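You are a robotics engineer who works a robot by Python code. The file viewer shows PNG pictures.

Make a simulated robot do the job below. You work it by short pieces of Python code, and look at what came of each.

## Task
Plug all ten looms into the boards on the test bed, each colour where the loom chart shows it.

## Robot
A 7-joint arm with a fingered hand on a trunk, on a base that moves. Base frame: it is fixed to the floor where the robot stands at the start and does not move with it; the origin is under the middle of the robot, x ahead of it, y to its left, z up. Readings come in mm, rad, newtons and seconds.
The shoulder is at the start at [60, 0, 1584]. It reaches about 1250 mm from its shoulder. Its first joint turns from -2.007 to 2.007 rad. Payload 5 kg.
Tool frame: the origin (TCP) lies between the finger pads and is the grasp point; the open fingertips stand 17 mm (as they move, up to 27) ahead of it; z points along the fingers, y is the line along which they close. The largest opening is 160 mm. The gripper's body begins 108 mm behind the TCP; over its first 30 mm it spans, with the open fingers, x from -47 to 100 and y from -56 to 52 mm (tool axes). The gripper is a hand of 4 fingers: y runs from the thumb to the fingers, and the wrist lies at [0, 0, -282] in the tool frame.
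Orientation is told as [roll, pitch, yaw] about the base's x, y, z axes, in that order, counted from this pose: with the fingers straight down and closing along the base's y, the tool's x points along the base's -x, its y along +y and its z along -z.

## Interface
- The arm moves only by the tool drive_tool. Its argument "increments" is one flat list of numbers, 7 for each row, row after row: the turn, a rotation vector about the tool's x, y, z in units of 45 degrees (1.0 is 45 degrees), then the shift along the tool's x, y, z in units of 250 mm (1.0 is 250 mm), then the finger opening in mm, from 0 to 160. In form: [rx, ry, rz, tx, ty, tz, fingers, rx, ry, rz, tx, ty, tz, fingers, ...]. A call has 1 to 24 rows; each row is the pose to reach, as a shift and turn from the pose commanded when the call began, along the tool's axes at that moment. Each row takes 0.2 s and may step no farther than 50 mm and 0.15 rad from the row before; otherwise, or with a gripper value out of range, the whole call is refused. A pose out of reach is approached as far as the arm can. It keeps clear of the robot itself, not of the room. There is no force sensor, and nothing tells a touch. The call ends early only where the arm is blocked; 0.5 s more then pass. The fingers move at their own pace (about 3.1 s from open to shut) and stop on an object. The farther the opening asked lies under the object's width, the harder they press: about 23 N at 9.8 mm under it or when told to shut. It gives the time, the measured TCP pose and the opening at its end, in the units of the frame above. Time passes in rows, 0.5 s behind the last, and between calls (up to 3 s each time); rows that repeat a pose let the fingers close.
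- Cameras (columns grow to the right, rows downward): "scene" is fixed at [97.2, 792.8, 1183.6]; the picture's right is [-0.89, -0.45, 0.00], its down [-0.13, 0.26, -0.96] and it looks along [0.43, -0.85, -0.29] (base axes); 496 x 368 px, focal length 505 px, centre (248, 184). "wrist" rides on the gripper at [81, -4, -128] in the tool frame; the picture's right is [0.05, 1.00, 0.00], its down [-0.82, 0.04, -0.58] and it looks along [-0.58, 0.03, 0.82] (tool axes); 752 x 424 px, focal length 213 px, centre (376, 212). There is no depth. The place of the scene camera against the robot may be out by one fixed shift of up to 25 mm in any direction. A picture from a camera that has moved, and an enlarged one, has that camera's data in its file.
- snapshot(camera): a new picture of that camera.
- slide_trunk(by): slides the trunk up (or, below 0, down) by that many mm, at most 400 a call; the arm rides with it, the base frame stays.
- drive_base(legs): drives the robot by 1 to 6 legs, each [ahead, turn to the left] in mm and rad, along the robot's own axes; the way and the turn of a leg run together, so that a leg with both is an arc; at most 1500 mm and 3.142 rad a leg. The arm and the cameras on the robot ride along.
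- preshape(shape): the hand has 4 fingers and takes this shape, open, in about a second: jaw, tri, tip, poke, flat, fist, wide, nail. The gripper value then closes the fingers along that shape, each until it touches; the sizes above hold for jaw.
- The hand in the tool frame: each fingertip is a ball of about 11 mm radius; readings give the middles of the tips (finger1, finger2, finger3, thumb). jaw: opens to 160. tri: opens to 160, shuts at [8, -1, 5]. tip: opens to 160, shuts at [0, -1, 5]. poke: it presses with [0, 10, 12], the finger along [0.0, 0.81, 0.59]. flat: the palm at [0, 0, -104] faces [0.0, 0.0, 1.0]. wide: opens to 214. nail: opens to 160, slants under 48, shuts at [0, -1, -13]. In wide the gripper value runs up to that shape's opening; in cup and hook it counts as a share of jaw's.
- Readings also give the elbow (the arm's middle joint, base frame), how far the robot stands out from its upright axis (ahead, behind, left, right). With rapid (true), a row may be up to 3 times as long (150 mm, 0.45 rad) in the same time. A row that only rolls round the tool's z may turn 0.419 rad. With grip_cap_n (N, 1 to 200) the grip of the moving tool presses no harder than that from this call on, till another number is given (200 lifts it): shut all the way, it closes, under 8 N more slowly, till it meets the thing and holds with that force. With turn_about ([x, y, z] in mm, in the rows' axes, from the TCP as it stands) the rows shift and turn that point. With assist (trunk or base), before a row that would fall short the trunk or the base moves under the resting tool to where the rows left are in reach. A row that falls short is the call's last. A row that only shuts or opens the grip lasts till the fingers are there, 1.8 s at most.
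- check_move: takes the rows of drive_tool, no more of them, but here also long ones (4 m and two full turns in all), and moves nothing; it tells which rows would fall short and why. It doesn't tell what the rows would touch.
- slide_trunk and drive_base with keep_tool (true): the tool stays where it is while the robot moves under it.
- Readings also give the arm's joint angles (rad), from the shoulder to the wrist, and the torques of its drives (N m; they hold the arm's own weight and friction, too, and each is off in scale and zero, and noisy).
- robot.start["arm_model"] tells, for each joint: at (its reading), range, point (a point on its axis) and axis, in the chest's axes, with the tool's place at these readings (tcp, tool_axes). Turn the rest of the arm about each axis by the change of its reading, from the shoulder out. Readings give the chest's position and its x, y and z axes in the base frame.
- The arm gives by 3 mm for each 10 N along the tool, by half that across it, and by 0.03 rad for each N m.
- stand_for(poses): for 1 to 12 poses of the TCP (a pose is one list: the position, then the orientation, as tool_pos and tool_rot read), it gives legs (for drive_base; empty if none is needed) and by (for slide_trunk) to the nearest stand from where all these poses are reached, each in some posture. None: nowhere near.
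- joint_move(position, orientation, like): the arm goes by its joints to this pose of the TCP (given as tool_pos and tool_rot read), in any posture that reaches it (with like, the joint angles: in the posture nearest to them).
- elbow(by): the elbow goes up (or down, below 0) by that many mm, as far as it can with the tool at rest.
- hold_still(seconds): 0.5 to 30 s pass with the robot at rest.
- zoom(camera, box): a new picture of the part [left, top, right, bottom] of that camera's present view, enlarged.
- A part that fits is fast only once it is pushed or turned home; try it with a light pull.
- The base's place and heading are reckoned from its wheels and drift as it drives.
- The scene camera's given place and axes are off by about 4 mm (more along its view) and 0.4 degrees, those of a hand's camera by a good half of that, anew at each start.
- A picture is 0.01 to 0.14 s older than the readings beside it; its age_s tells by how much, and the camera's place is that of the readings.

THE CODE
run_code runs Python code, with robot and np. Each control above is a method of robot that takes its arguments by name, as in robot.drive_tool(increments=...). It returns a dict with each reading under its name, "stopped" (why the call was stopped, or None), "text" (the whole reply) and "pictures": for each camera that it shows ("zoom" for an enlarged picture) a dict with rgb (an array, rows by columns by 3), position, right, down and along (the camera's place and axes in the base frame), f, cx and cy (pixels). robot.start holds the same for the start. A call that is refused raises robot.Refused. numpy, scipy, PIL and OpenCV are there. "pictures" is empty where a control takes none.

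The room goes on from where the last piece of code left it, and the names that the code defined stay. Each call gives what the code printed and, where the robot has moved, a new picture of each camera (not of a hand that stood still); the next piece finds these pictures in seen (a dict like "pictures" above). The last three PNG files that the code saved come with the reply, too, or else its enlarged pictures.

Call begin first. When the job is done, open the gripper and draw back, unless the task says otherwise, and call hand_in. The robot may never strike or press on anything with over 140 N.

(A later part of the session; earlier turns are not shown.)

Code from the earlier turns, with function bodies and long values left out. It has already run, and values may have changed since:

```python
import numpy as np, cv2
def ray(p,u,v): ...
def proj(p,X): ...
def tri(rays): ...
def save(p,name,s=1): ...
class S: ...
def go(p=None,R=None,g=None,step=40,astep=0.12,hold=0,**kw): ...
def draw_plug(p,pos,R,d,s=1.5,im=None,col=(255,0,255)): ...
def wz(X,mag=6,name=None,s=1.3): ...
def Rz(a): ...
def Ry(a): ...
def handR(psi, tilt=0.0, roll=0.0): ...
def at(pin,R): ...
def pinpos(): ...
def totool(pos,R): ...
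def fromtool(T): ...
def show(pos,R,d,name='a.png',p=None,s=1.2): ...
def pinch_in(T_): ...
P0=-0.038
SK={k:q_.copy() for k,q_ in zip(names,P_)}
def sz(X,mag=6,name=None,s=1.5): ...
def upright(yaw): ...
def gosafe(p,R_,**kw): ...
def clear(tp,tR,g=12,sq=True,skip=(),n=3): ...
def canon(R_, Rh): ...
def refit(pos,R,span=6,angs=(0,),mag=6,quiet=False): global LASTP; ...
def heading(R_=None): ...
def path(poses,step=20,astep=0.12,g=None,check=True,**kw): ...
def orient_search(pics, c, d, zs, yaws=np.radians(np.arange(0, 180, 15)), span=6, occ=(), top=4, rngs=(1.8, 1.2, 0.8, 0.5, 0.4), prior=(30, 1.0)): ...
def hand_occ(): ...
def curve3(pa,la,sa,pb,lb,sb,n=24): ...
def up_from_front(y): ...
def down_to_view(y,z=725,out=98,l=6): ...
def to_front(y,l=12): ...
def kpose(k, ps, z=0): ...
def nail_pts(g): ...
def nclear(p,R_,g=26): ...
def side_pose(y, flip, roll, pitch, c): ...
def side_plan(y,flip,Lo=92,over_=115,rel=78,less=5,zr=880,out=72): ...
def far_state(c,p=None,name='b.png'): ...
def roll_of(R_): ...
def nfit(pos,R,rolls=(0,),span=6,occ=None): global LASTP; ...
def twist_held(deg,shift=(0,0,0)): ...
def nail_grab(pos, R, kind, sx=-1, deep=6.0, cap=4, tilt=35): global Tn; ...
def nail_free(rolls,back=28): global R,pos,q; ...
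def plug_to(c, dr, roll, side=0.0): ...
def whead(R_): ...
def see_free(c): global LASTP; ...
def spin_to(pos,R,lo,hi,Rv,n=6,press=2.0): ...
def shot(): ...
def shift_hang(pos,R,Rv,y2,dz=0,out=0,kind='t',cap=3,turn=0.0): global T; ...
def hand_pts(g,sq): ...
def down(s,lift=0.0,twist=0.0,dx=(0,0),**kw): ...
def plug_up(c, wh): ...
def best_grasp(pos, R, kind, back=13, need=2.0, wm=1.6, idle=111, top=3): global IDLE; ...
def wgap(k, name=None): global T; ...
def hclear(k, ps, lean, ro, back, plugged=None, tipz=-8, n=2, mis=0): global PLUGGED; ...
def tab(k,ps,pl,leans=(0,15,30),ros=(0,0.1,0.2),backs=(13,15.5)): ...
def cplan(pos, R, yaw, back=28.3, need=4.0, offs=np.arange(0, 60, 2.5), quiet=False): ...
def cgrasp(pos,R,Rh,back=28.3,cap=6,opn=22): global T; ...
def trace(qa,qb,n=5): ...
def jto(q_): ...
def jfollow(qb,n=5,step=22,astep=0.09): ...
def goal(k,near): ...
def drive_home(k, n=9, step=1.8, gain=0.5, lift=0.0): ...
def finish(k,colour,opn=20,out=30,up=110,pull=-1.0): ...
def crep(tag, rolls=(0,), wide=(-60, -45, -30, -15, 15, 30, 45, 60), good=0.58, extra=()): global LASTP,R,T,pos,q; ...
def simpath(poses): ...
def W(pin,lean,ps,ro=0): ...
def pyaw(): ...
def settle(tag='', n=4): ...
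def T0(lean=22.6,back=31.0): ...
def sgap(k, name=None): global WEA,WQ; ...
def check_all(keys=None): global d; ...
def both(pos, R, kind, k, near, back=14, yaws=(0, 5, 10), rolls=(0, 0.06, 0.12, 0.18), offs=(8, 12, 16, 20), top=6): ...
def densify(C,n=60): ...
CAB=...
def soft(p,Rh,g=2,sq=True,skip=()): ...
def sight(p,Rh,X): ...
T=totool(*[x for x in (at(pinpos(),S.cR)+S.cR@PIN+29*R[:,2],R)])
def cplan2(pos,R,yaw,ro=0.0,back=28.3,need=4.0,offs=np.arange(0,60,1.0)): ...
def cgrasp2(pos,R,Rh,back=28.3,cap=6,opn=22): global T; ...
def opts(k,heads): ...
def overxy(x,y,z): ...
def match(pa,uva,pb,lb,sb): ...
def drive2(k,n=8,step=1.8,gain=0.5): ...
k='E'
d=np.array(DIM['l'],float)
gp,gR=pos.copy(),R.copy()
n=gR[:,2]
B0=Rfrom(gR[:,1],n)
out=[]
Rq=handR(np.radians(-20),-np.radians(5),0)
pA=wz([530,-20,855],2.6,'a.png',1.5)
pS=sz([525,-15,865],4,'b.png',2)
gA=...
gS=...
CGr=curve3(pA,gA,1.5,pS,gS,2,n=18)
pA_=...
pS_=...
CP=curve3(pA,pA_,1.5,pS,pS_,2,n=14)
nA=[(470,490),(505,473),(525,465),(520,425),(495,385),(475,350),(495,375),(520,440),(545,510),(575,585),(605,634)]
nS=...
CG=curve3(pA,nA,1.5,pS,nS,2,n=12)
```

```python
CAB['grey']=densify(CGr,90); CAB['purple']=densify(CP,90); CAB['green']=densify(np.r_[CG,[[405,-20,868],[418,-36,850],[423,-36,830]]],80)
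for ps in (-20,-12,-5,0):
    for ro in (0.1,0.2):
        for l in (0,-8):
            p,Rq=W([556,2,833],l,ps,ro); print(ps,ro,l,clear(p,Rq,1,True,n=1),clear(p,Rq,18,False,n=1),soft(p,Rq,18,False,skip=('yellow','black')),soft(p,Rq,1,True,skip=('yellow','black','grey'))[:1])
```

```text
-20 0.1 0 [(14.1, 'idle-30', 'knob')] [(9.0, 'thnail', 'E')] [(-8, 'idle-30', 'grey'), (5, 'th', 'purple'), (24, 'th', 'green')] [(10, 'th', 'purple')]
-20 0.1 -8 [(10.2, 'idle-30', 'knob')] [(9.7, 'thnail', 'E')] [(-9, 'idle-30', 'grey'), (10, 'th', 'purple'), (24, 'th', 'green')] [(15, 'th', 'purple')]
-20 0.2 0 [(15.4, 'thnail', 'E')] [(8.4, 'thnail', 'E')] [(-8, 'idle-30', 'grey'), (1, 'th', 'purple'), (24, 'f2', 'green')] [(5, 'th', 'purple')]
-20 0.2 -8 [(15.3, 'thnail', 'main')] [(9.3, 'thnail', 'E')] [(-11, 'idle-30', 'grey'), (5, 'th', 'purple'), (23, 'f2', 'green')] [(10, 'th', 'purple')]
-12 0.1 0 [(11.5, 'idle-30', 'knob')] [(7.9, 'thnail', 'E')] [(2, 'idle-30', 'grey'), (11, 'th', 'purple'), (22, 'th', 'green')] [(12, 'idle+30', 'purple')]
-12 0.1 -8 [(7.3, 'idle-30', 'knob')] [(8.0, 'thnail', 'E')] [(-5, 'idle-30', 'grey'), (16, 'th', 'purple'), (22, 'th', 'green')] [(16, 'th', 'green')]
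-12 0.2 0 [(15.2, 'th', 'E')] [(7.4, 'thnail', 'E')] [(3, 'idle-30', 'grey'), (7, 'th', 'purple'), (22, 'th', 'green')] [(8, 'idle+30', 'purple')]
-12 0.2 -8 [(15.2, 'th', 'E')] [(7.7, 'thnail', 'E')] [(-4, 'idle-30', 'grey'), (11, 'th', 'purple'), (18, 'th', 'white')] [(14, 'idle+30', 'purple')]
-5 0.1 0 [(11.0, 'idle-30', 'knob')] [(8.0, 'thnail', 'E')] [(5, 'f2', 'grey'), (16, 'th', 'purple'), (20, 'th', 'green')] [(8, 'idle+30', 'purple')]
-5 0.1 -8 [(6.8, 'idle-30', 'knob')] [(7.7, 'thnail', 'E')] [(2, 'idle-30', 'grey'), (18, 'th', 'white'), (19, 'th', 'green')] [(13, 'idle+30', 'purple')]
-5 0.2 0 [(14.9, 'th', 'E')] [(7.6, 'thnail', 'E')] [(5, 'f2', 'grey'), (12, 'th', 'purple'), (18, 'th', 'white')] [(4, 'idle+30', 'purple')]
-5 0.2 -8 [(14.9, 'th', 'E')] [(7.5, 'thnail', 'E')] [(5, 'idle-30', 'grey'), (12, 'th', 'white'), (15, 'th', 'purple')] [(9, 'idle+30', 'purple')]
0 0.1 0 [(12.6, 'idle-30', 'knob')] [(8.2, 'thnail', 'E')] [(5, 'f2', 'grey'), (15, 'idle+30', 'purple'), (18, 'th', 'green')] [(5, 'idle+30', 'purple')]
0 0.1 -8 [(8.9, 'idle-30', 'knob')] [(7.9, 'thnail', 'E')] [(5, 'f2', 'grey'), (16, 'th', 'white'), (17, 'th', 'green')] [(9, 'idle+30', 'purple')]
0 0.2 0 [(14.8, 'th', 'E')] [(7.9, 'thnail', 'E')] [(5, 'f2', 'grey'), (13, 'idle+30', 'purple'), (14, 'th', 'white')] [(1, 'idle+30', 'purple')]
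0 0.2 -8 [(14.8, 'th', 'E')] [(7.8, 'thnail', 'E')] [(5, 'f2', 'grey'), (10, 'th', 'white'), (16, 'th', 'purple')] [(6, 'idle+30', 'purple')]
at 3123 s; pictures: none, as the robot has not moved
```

```python
go(g=18,quiet=True)
p,Rq=W([556,2,930],0,-6,0.15); gosafe(p,Rq,step=15,astep=0.06,quiet=True)
p,Rq=W([556,2,865],0,-6,0.15); gosafe(p,Rq,step=7,quiet=True,hold=2)
pA=wz([556,2,833],4,'a.png',1.4); pS=sz([556,2,850],6,'b.png',1.6)
print(proj(pA,np.array([556,2,833.]))*1.4,proj(pA,pinpos())*1.4,proj(pS,np.array([556,2,833.]))*1.6,proj(pS,pinpos())*1.6)
```

```text
[526.57 296.96] [560.06 410.83] [399.49 373.67] [395.49 224.2 ]
at 3129 s; pictures: scene, wrist, a.png, b.png
```

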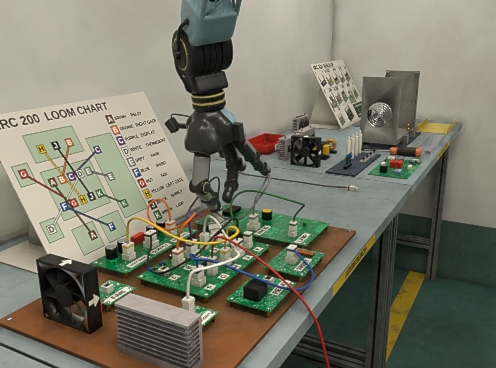

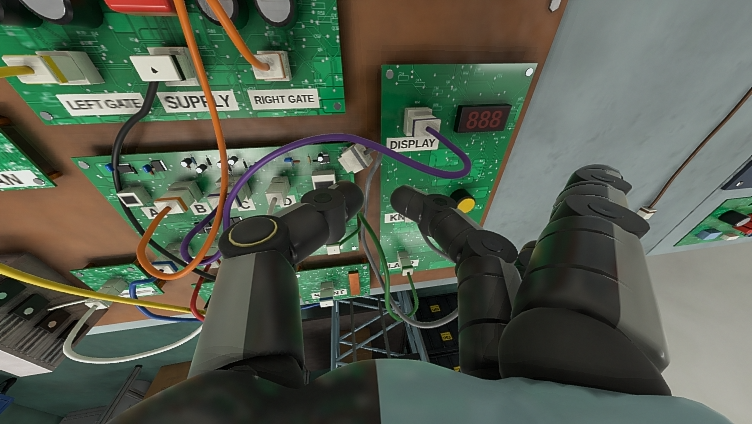

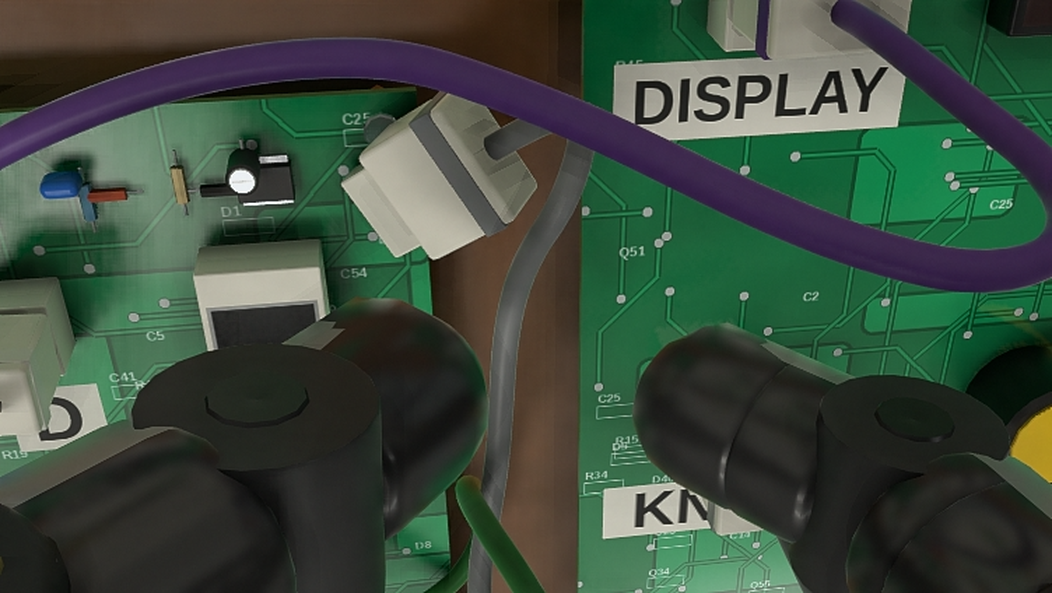

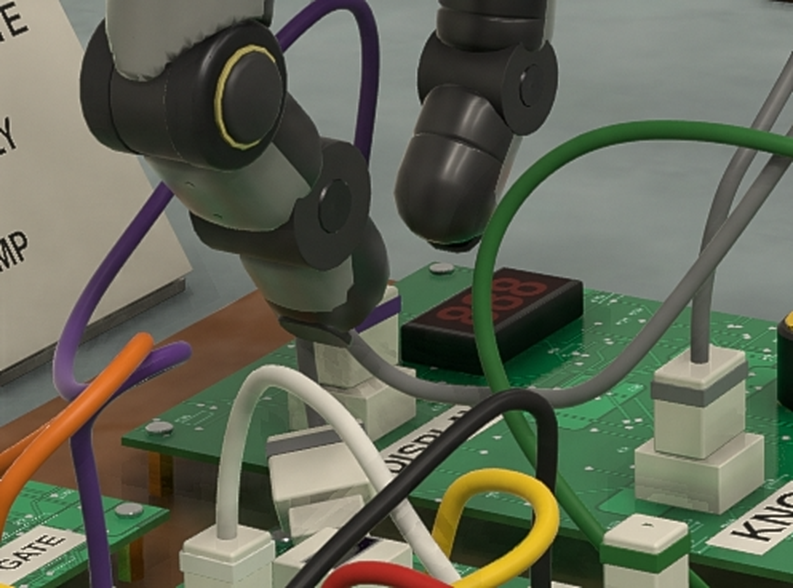

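```python
sl=[(350,338),(375,364),(400,381),(430,391),(470,397),(520,398)]
for uv in ((527,262),(513,297),(506,340)): print(match(pA,np.array(uv)/1.4,pS,sl,1.6))
X=match(pA,np.array([512,303])/1.4,pS,sl,1.6)[0]; print(X)
p,Rq=W(X+[0,0,-0.3],0,-9,0.15); go(p,Rq,step=4,astep=0.03,quiet=True,hold=1)
pA=wz(X,5,'a.png',1.3); print(proj(pA,pinpos())*1.3); pS=sz(X,8,'b.png',1.5)
```

```text
(array([562.5,   1.8, 834.7]), 0.0)
(array([556.2,   4. , 832.9]), 0.0)
(array([548.5,   5.5, 832. ]), 0.0)
[555.1   4.2 832.6]
[488.22 274.06]
at 3131 s; pictures: scene, wrist, a.png, b.png
```

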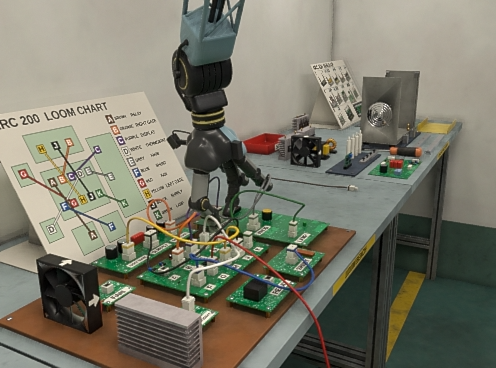

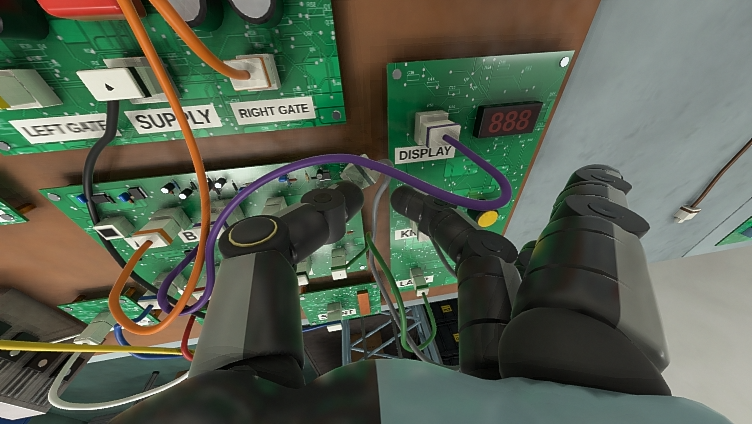

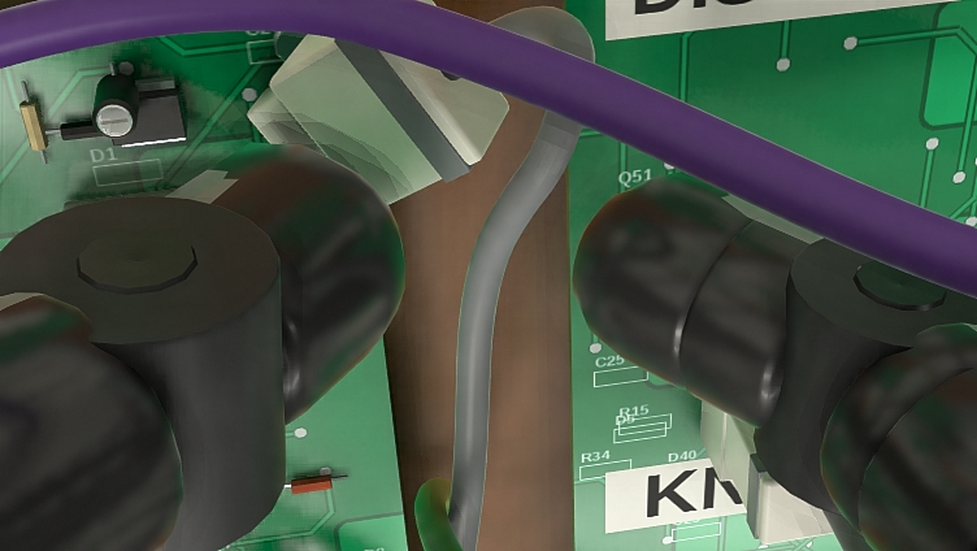

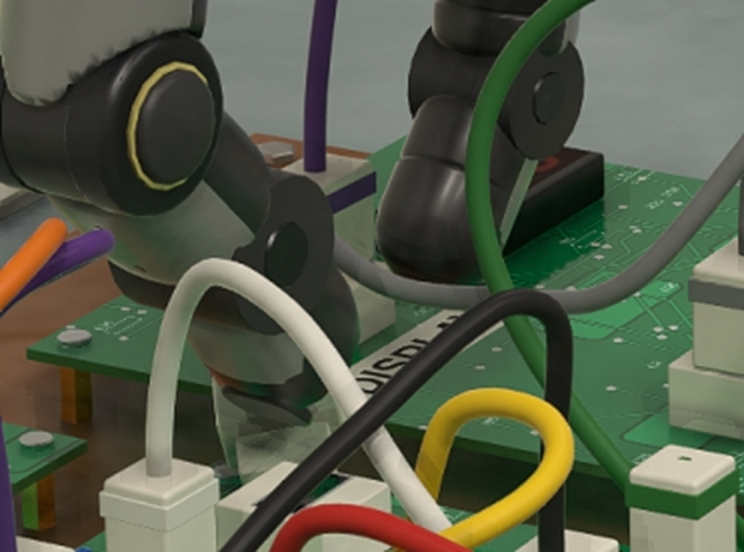

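```python
go(g=9,hold=3,quiet=True); go(g=0,hold=5,grip_cap_n=6,quiet=True); go(hold=2,grip_cap_n=10,quiet=True)
Tg=totool(gp,gR)
go(S.cp+[-4,-3,18],step=3,quiet=True,hold=1)
pA=wz(pinpos()+[8,5,-8],5,'a.png',1.3); pS=sz(pinpos(),6,'b.png',1.5); print(S.g,S.r['fingertips'])
```

```text
0.0 [[29.7, 102.0, 1.9], [-0.2, 9.8, 8.3], [-29.7, 93.5, 4.4], [-0.4, -12.4, 5.2]]
at 3138 s; pictures: scene, wrist, a.png, b.png
```

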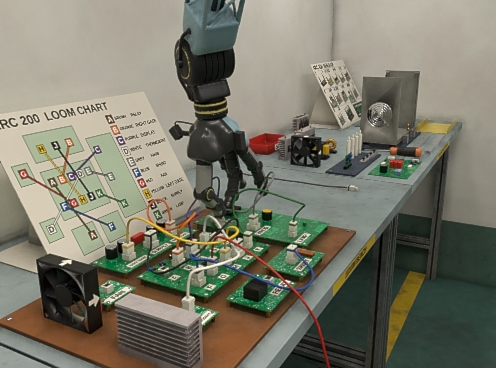

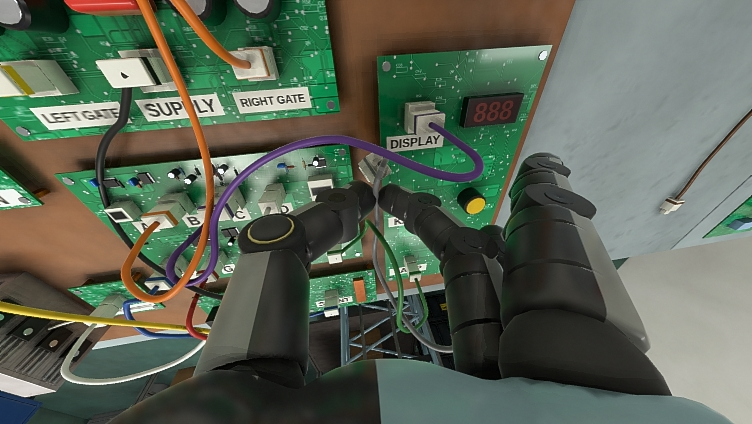

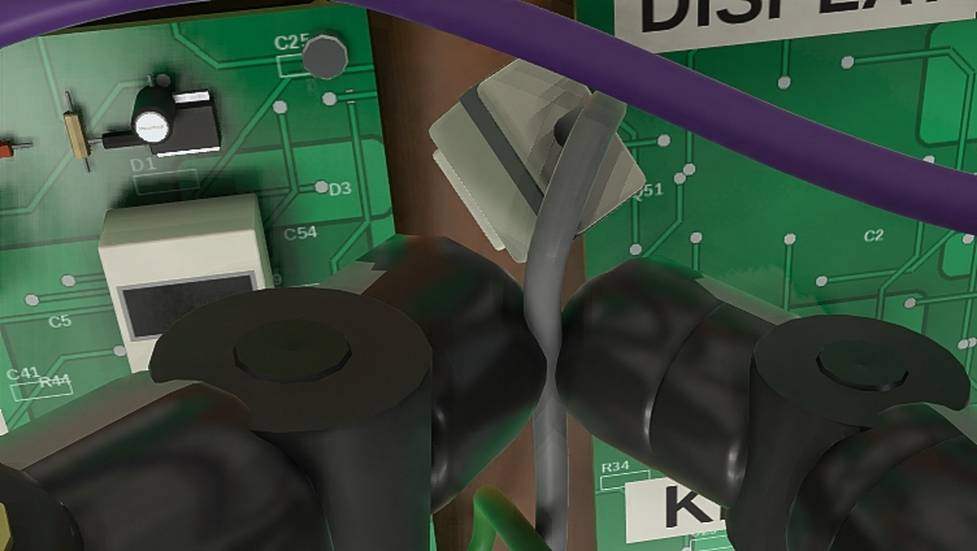

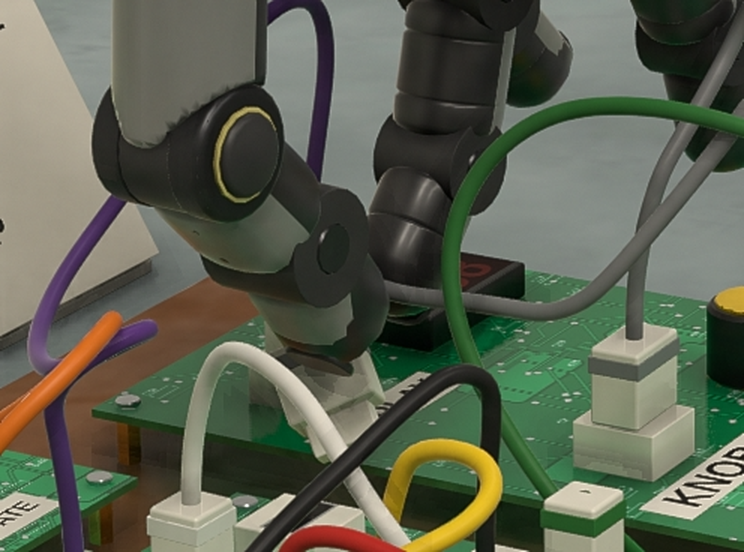

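```python
c=pinpos()+[12,0,-24]
r=orient_search([pA,pS],c,d,[(-0.6,0.3,-0.74),(-0.5,0.5,-0.7),(-0.7,0.2,-0.68)],np.radians(np.arange(0,180,15)),8,hand_occ(),prior=(20,1.0)); pos,R=r[0],r[1]; print(pos,R[:,2],R[:,1],r[3],pinpos())
save(draw_plug(pA,pos,R,d,1.3),'a.png'); save(draw_plug(pS,pos,R,d,1.5),'b.png')
```

```text
[560.51   1.21 821.85] [-0.6   0.36 -0.72] [ 0.79  0.42 -0.45] 0.37114549743570135 [551.1   1.2 850.3]
at 3138 s; pictures: a.png, b.png
```

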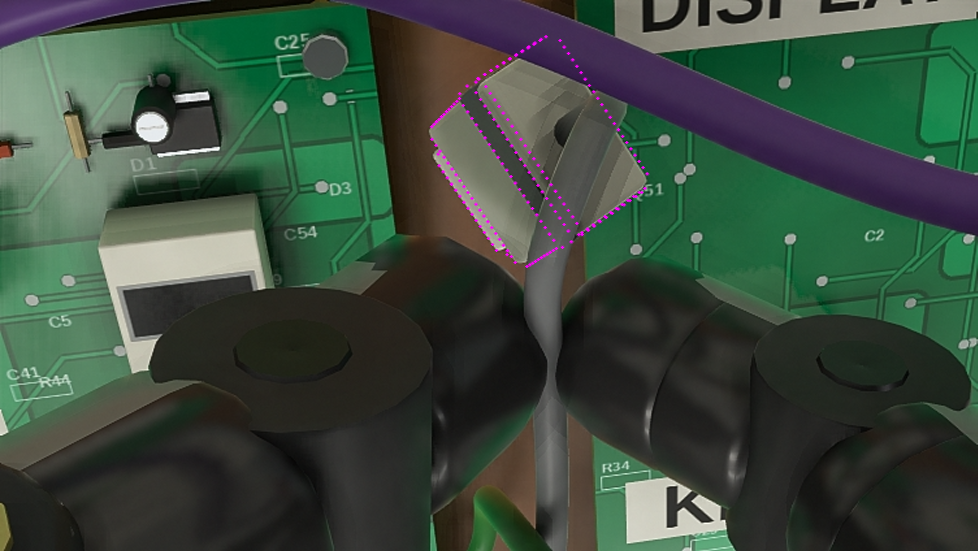

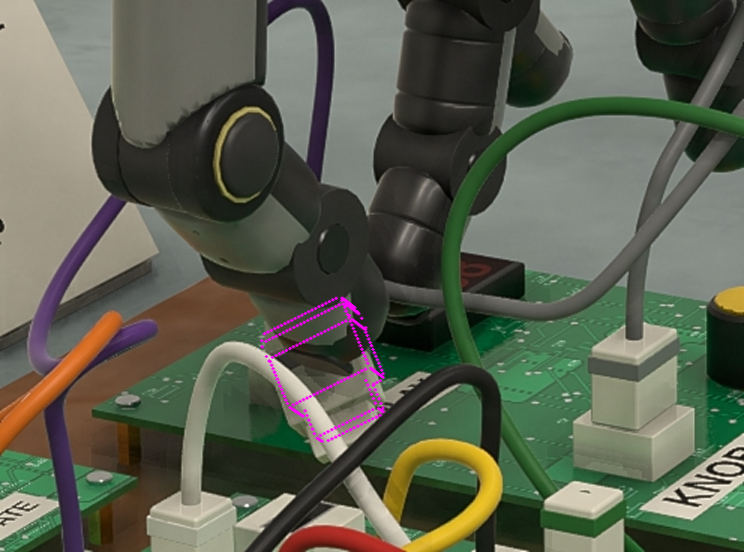

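```python
go(S.cp+[-4,-26,12],step=4,quiet=True); pS=sz([520,-15,870],4,'a.png',1.4)
go(S.cp+[-3,-18,55],step=5,quiet=True,hold=1); pS=sz([520,-25,890],4,'b.png',1.4); pA=wz([510,-25,880],2.5,'c.png',1.3); print(pinpos())
```

```text
[544.1 -42.8 917.3]
at 3142 s; pictures: scene, wrist, a.png, b.png, c.png
```

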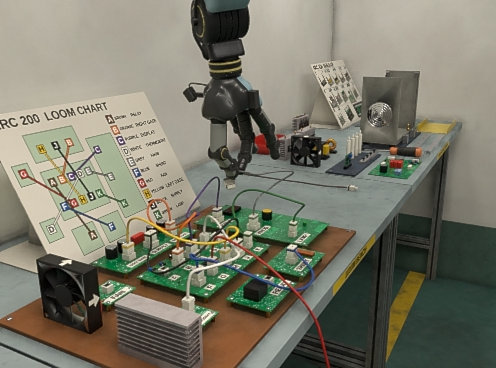

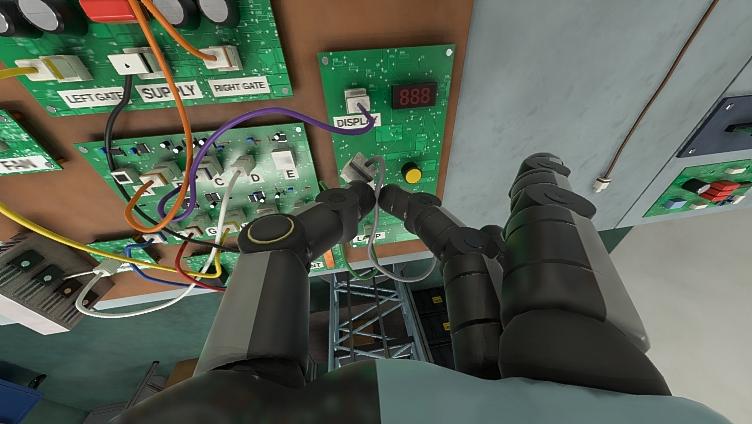

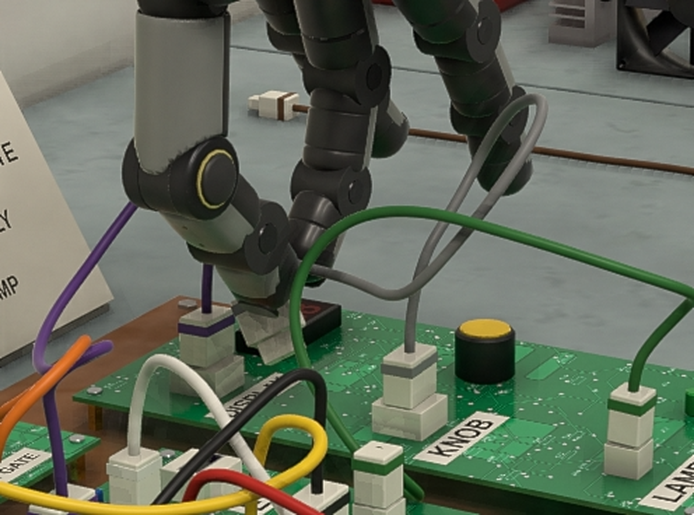

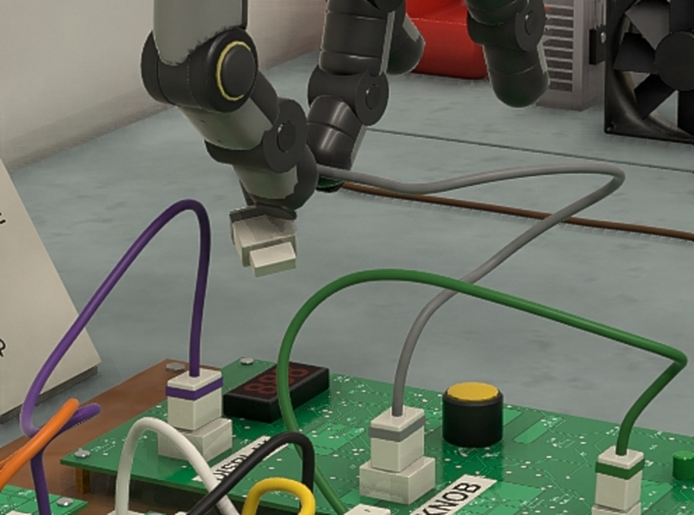

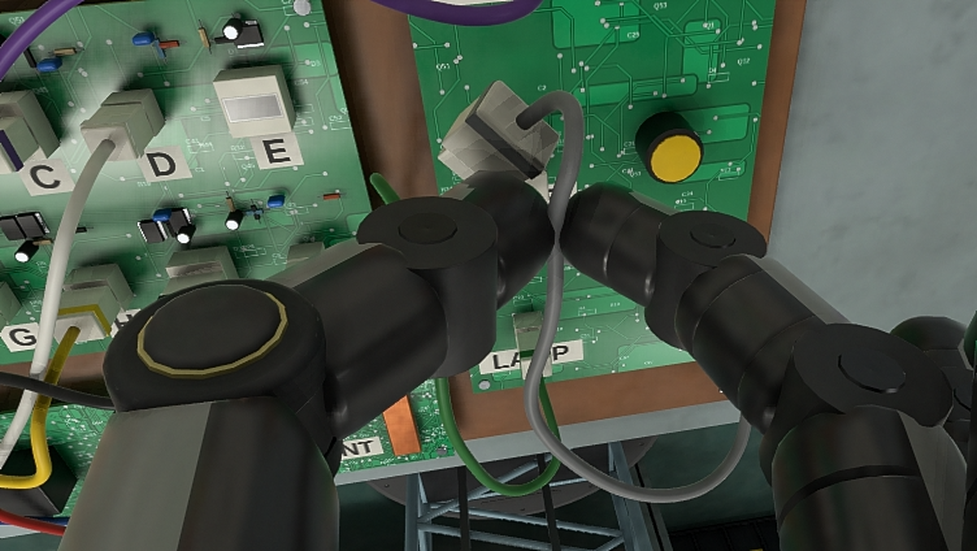

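```python
c=pinpos()+[8,8,-26]; pA=wz(c,6); pS=sz(c,6)
r=orient_search([pA,pS],c,d,[(-0.6,0.36,-0.72),(-0.5,0.6,-0.6),(-0.6,0.6,-0.5),(-0.4,0.7,-0.55)],np.radians(np.arange(0,180,15)),8,hand_occ(),top=6,prior=(20,1.0)); pos,R=r[0],r[1]; print(pos,R[:,2],R[:,1],r[3],pinpos(),S.r['joint angles'])
save(draw_plug(pA,pos,R,d,1.3),'a.png'); save(draw_plug(pS,pos,R,d,1.5),'b.png')
```

```text
[551.46 -29.04 887.37] [-0.61  0.61 -0.51] [ 0.76  0.63 -0.16] 0.5812110284763554 [544.1 -42.8 917.3] [-0.524, 1.162, -0.677, 1.723, -2.239, -0.618, -2.068]
at 3142 s; pictures: a.png, b.png
```

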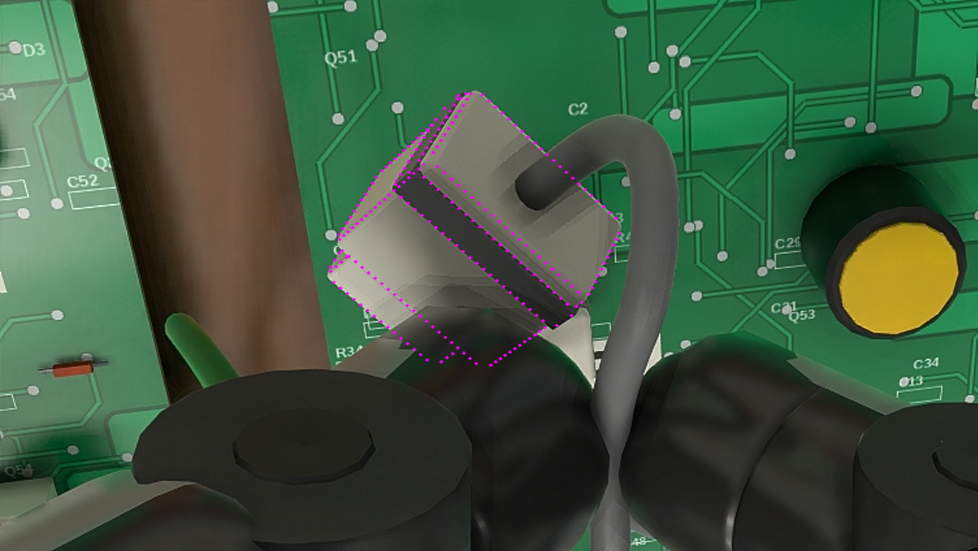

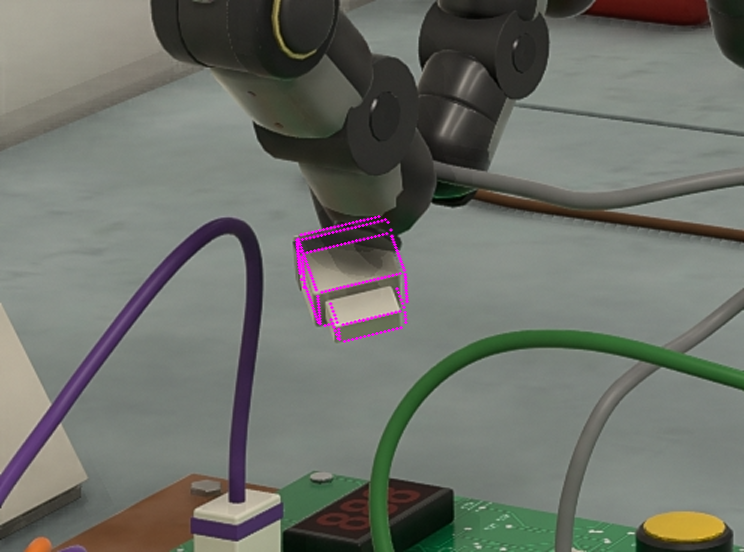

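```python
p,Rq=W([545,-80,935],0,-22,0.1); gosafe(p,Rq,step=5,astep=0.03,quiet=True,hold=3)
pS=sz([530,-60,890],4,'a.png',1.4)
go(g=14,hold=5,quiet=True); go(S.cp+[0,0,45],step=6,quiet=True,hold=4)
pS=sz([530,-60,870],4,'b.png',1.6); pA=wz([540,-65,860],3,'c.png',1.3)
```

```text
at 3150 s; pictures: scene, wrist, a.png, b.png, c.png
```

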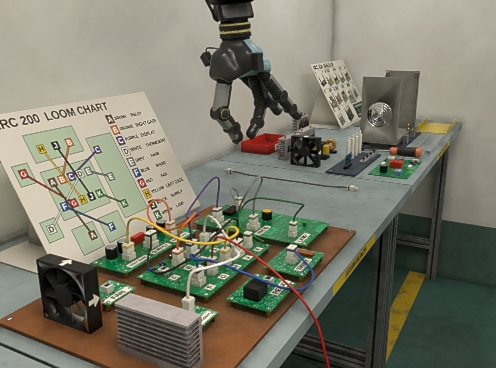

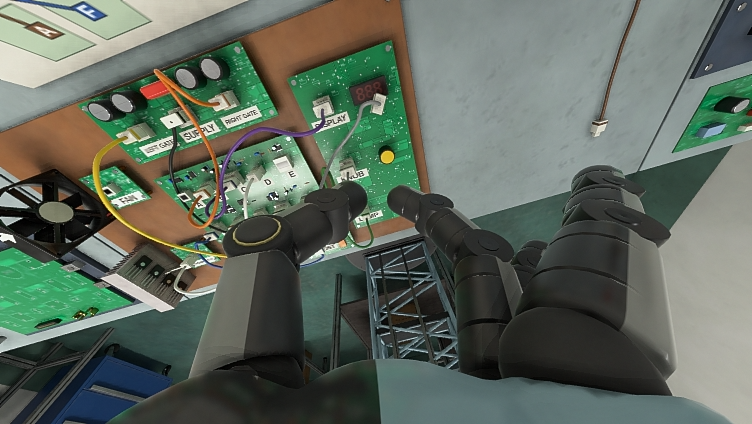

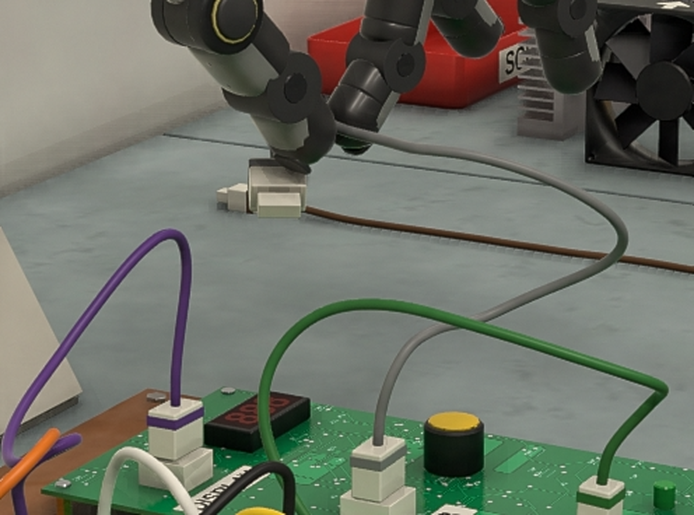

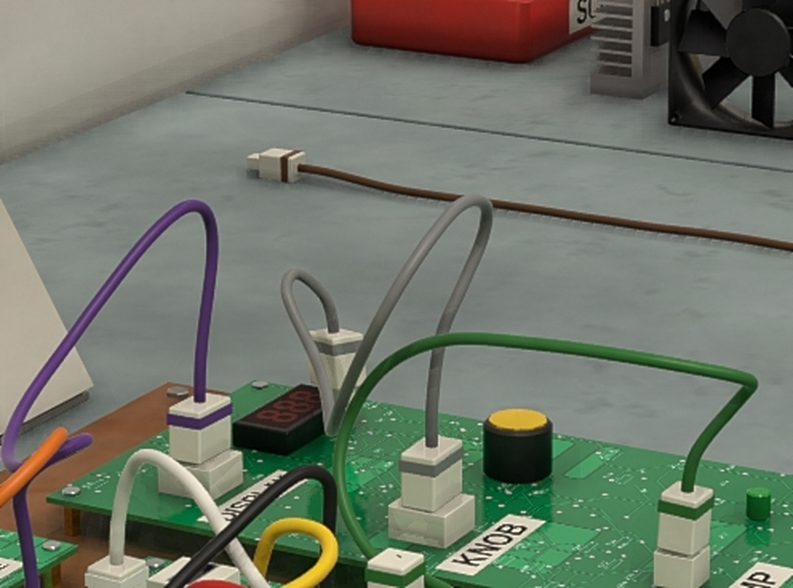

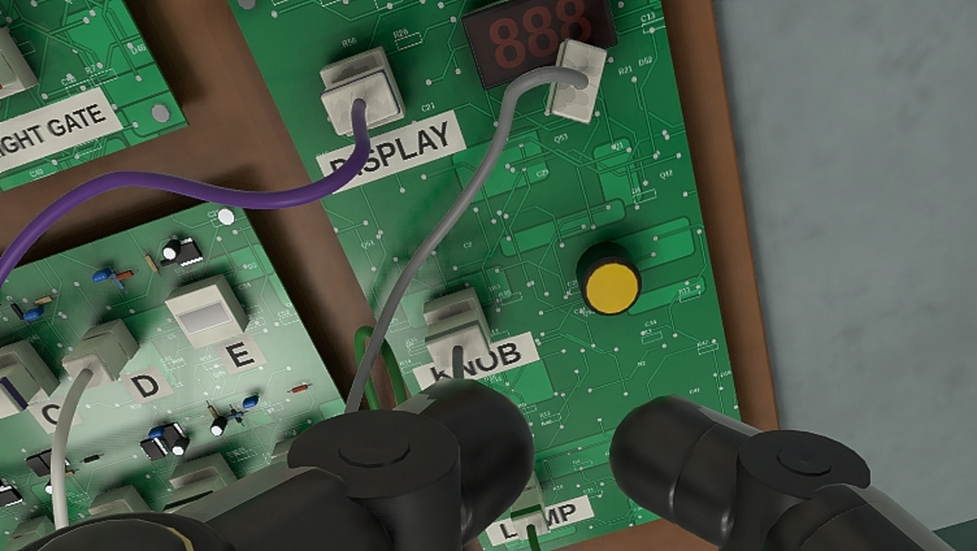

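```python
X,e_=tri([ray(pA,578/1.3,83/1.3),ray(pS,337/1.6,334/1.6)]); print(X,e_)
c=X+[0,0,-12]; pA=wz(c,6); pS=sz(c,6)
r=orient_search([pA,pS],c,d,[(0,0,-1),(-0.2,0.2,-0.95),(-0.2,-0.2,-0.95),(0.2,0,-0.97)],np.radians(np.arange(0,180,15)),6,hand_occ(),top=6,prior=(20,1.0)); pos,R=r[0],r[1]; print(pos,R[:,2],R[:,1],r[3])
save(draw_plug(pA,pos,R,d,1.3),'a.png'); save(draw_plug(pS,pos,R,d,1.5),'b.png')
```

```text
[ 577.12 -108.94  835.94] [0.3153846063447999, 0.31538460634487836]
[ 572.69 -110.6   818.96] [-0.25 -0.06 -0.97] [ 0.81 -0.56 -0.17] 0.4908056443073789
at 3150 s; pictures: a.png, b.png
```

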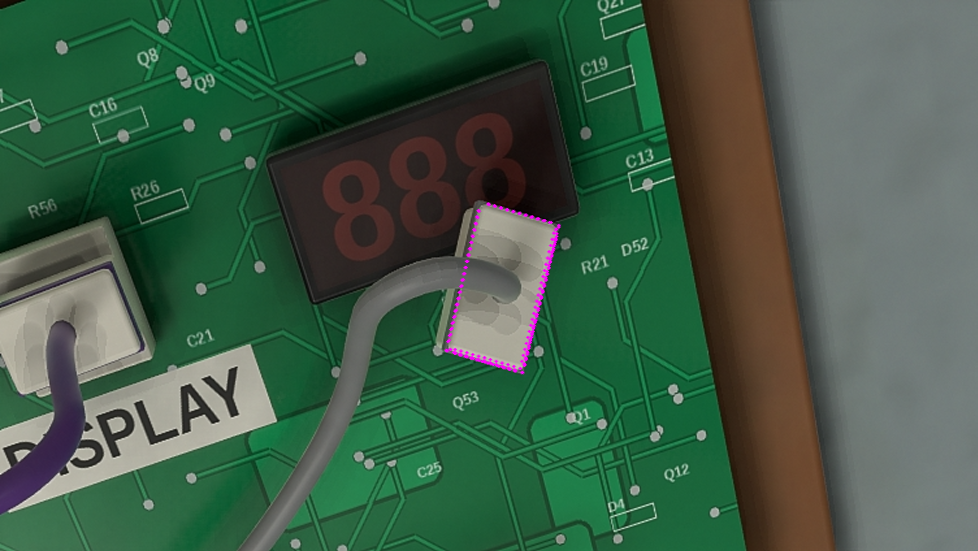

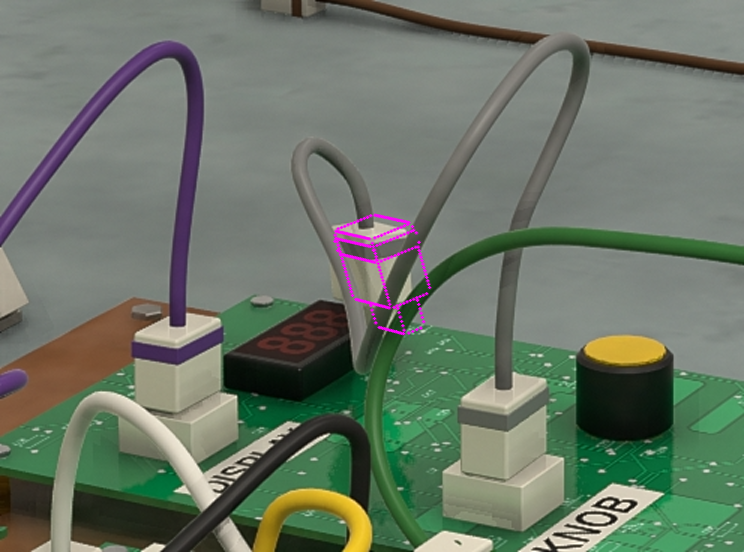

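```python
go(g=22,quiet=True); pA0,pS0=pA,pS
seq=[W([570,-120,985],5,310),W([580,-125,920],18,283)]; simpath(seq); path(seq,step=15,astep=0.08); go(hold=2,quiet=True)
pA=wz(c,6)
r=orient_search([pA,pS0,pA0],c,d,[(0,0,-1),(-0.15,0.1,-0.98),(0,-0.2,-0.97)],np.radians(np.arange(0,180,15)),6,hand_occ(),top=6,prior=(20,1.0)); pos,R=r[0],r[1]; print(pos,R[:,2],R[:,1],r[3])
pos,R,q=refit(pos,R,4)
save(draw_plug(pA,pos,R,d,1.3),'a.png'); save(draw_plug(pS0,pos,R,d,1.5),'b.png')
```

```text
[ 570. -120.  985.] [-0.33  1.13 -0.78  1.62 -2.13 -0.93 -1.59] 
   [ 580. -125.  920.] [-0.19  1.29 -0.76  1.47 -1.94 -1.14 -1.27] 
[ 575.02 -107.8   821.29] [-0.13  0.11 -0.99] [ 0.81 -0.56 -0.17] 0.41505822434647416
plug [ 574.81 -107.19  820.07] nose [-0.13  0.09 -0.99] width [ 0.81 -0.56 -0.16] q 0.78
at 3154 s; pictures: scene, wrist, a.png, b.png
```

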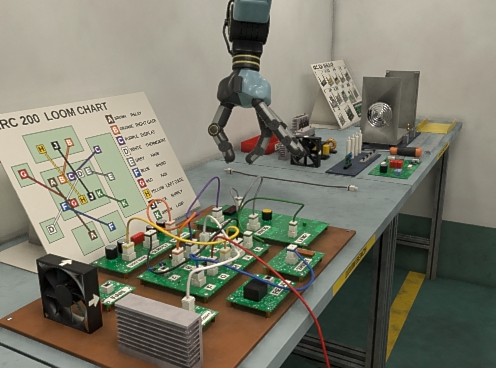

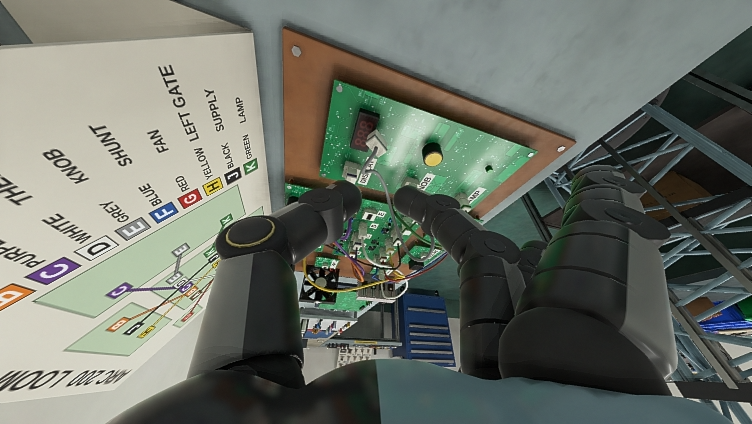

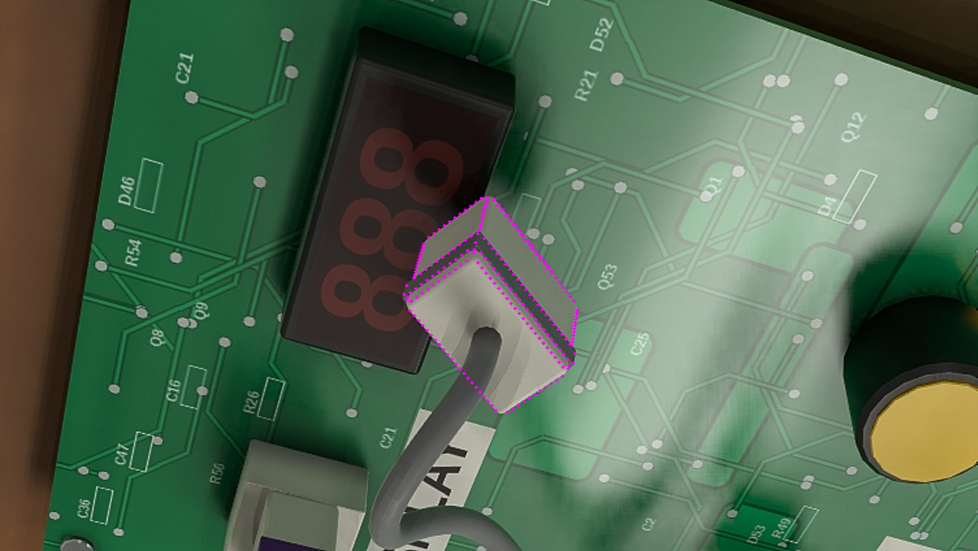

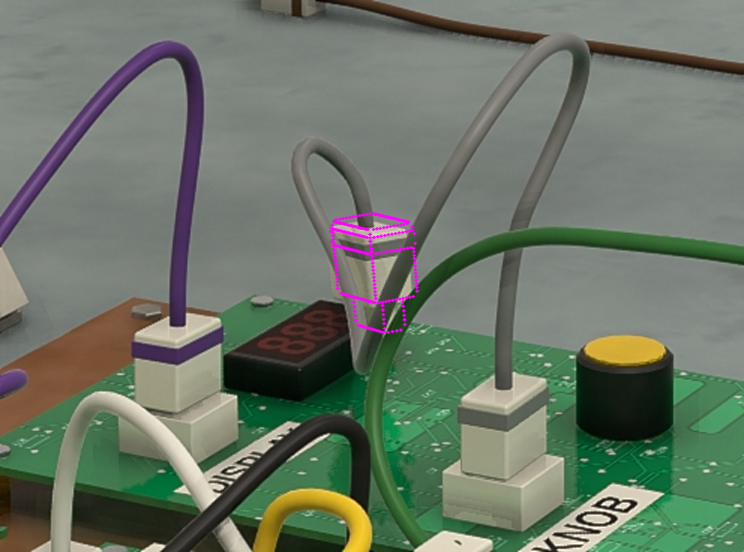

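```python
print([(ps,clear(at(SK[k]+[0,0,30],Rh),Rh,1,True,skip=(k,),n=1)[0]) for ps in range(24,80,6) for Rh in [handR(np.radians(ps)+P0,-np.radians(15),0.0)]])
Rc=cplan2(pos,R,46,0.08,back=29.3,need=4,offs=[15])
def cgrasp3(pos,R,Rh,back=28.3,cap=6,opn=22,bias=(0,0,0),close=True):
    global T
    R=canon(R,Rh); pinof=lambda p_,R_:p_-back*R_[:,2]+Rh@np.array(bias,float)
    gosafe(at(pinof(pos,R)+Rh[:,0]*18-Rh[:,2]*22,Rh),Rh,g=opn,step=8,astep=0.06,quiet=True)
    gosafe(at(pinof(pos,R)+Rh[:,0]*16-Rh[:,2]*4,Rh),Rh,step=5,hold=2,quiet=True)
    pos,R,q_=refit(pos,R,8); assert q_>0.5
    go(at(pinof(pos,R),Rh),Rh,step=3,quiet=True)
    for it in range(2):
        p2,R2,q_=refit(pos,R,4,quiet=True); e=pinof(p2,R2)-pinpos(); print('around',pinch_in(totool(p2,R2)),round(q_,2))
        if q_<0.55: break
        pos,R=p2,R2
        if np.linalg.norm(e)>0.3: go(at(pinof(pos,R),Rh),Rh,step=3,quiet=True)
        if np.linalg.norm(e)<1.2: break
    T=totool(pos,R)
    if close: go(g=9,hold=3,quiet=True); go(g=0,hold=5,grip_cap_n=cap,quiet=True); crep('closed',rolls=(0,15,-15))
cgrasp3(pos,R,Rc,back=29.3,bias=(-1.0,-0.5,0),close=False)
pA=wz(pinpos(),6); save(draw_plug(pA,*fromtool(T),d,1.3),'a.png'); print(proj(pA,pinpos())*1.3); pS=sz(pinpos(),8,'b.png',1.5)
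```

```text
[(24, (-2.3, 'idle+30', 'DISPLAYplug')), (30, (6.3, 'idle+30', 'DISPLAYplug')), (36, (11.8, 'idle-30', 'DISPLAYplug')), (42, (8.2, 'idle-30', 'DISPLAYplug')), (48, (8.0, 'idle-30', 'DISPLAYplug')), (54, (8.2, 'idle-30', 'DISPLAYplug')), (60, (11.0, 'idle-30', 'DISPLAYplug')), (66, (11.0, 'idle+30', 'cap4')), (72, (2.6, 'idle+30', 'RGATEplug')), (78, (-6.2, 'idle+30', 'RGATEplug'))]
plan: yaw 46 off 15 (19.7, 'thnail', 'disp') heading -78 z [-0.25  0.33 -0.91]
plug [ 574.94 -107.49  818.78] nose [-0.12  0.09 -0.99] width [-0.81  0.56  0.15] q 0.83
around [ -0.98  -0.66 -29.58] 0.83
[488.88 275.75]
at 3160 s; pictures: scene, wrist, a.png, b.png
```

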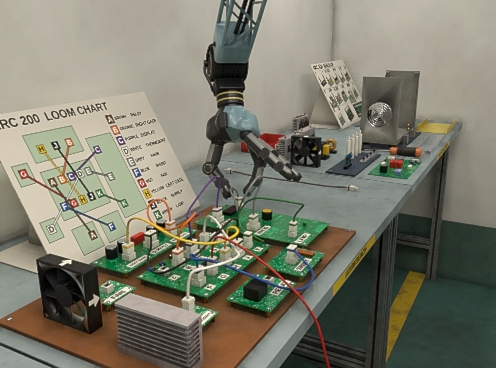

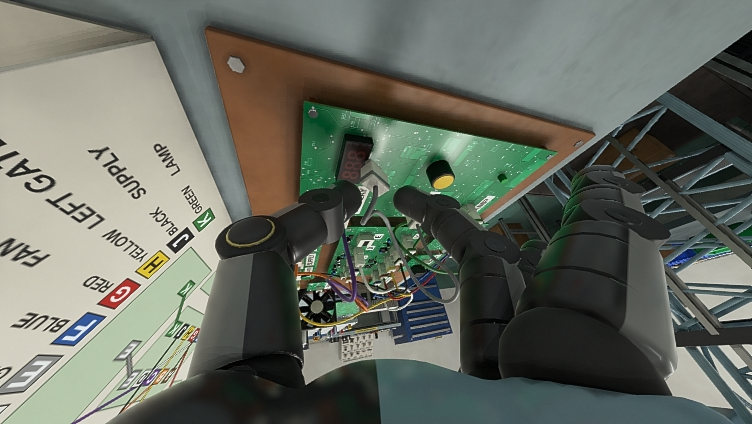

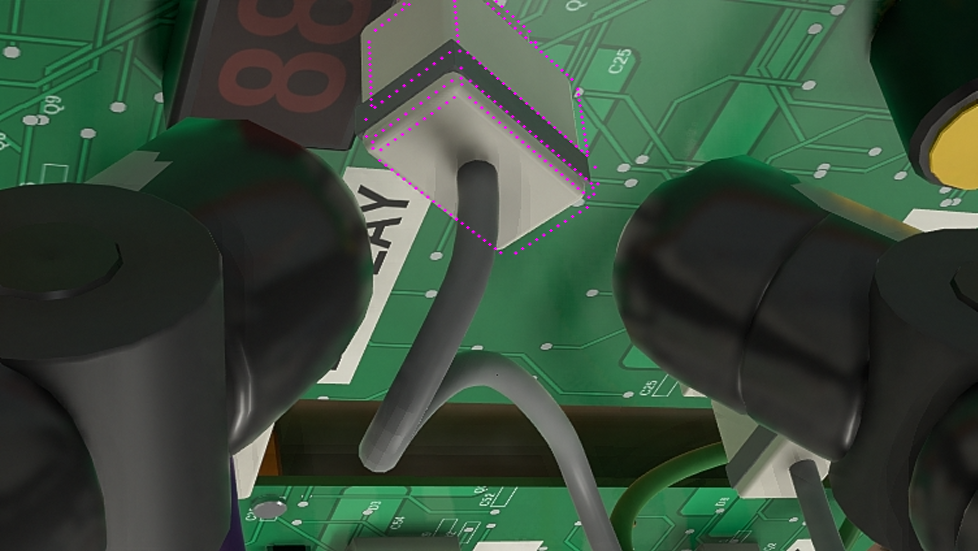

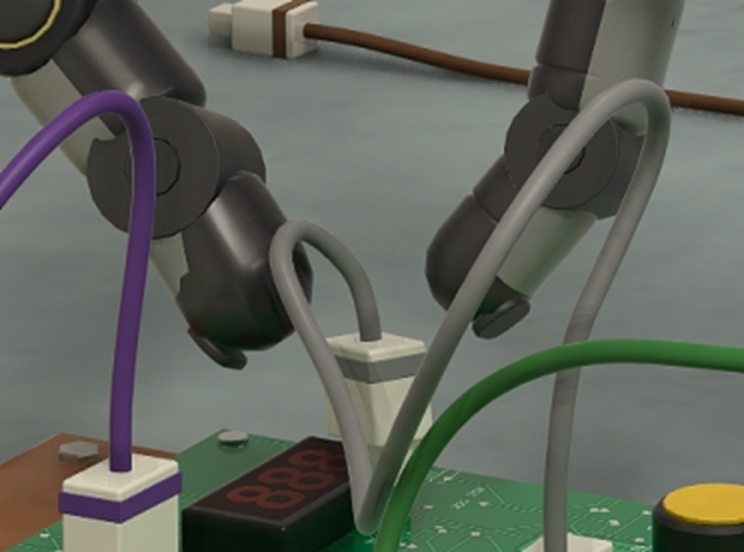

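```python
P_,R_=fromtool(T)
go(S.cp-S.cR[:,1]*1.6,step=2,quiet=True); T=totool(P_,R_)
go(g=9,hold=3,quiet=True); go(g=0,hold=5,grip_cap_n=6,quiet=True); crep('closed',rolls=(0,15,-15)); show(pos,R,d)
go(hold=3,grip_cap_n=11,quiet=True); crep('cap11',rolls=(0,8,-8)); show(pos,R,d,'b.png')
```

```text
closed g 0.2 pin [ -3.33  -2.74 -30.26] lean 14.8 side -12.6 yaw 43.0 q 0.76 idle 100.3 100.0
cap11 g 0.2 pin [ -3.1   -2.19 -30.3 ] lean 14.1 side -11.5 yaw 43.0 q 0.79 idle 95.0 95.0
at 3166 s; pictures: scene, wrist, a.png, b.png
```

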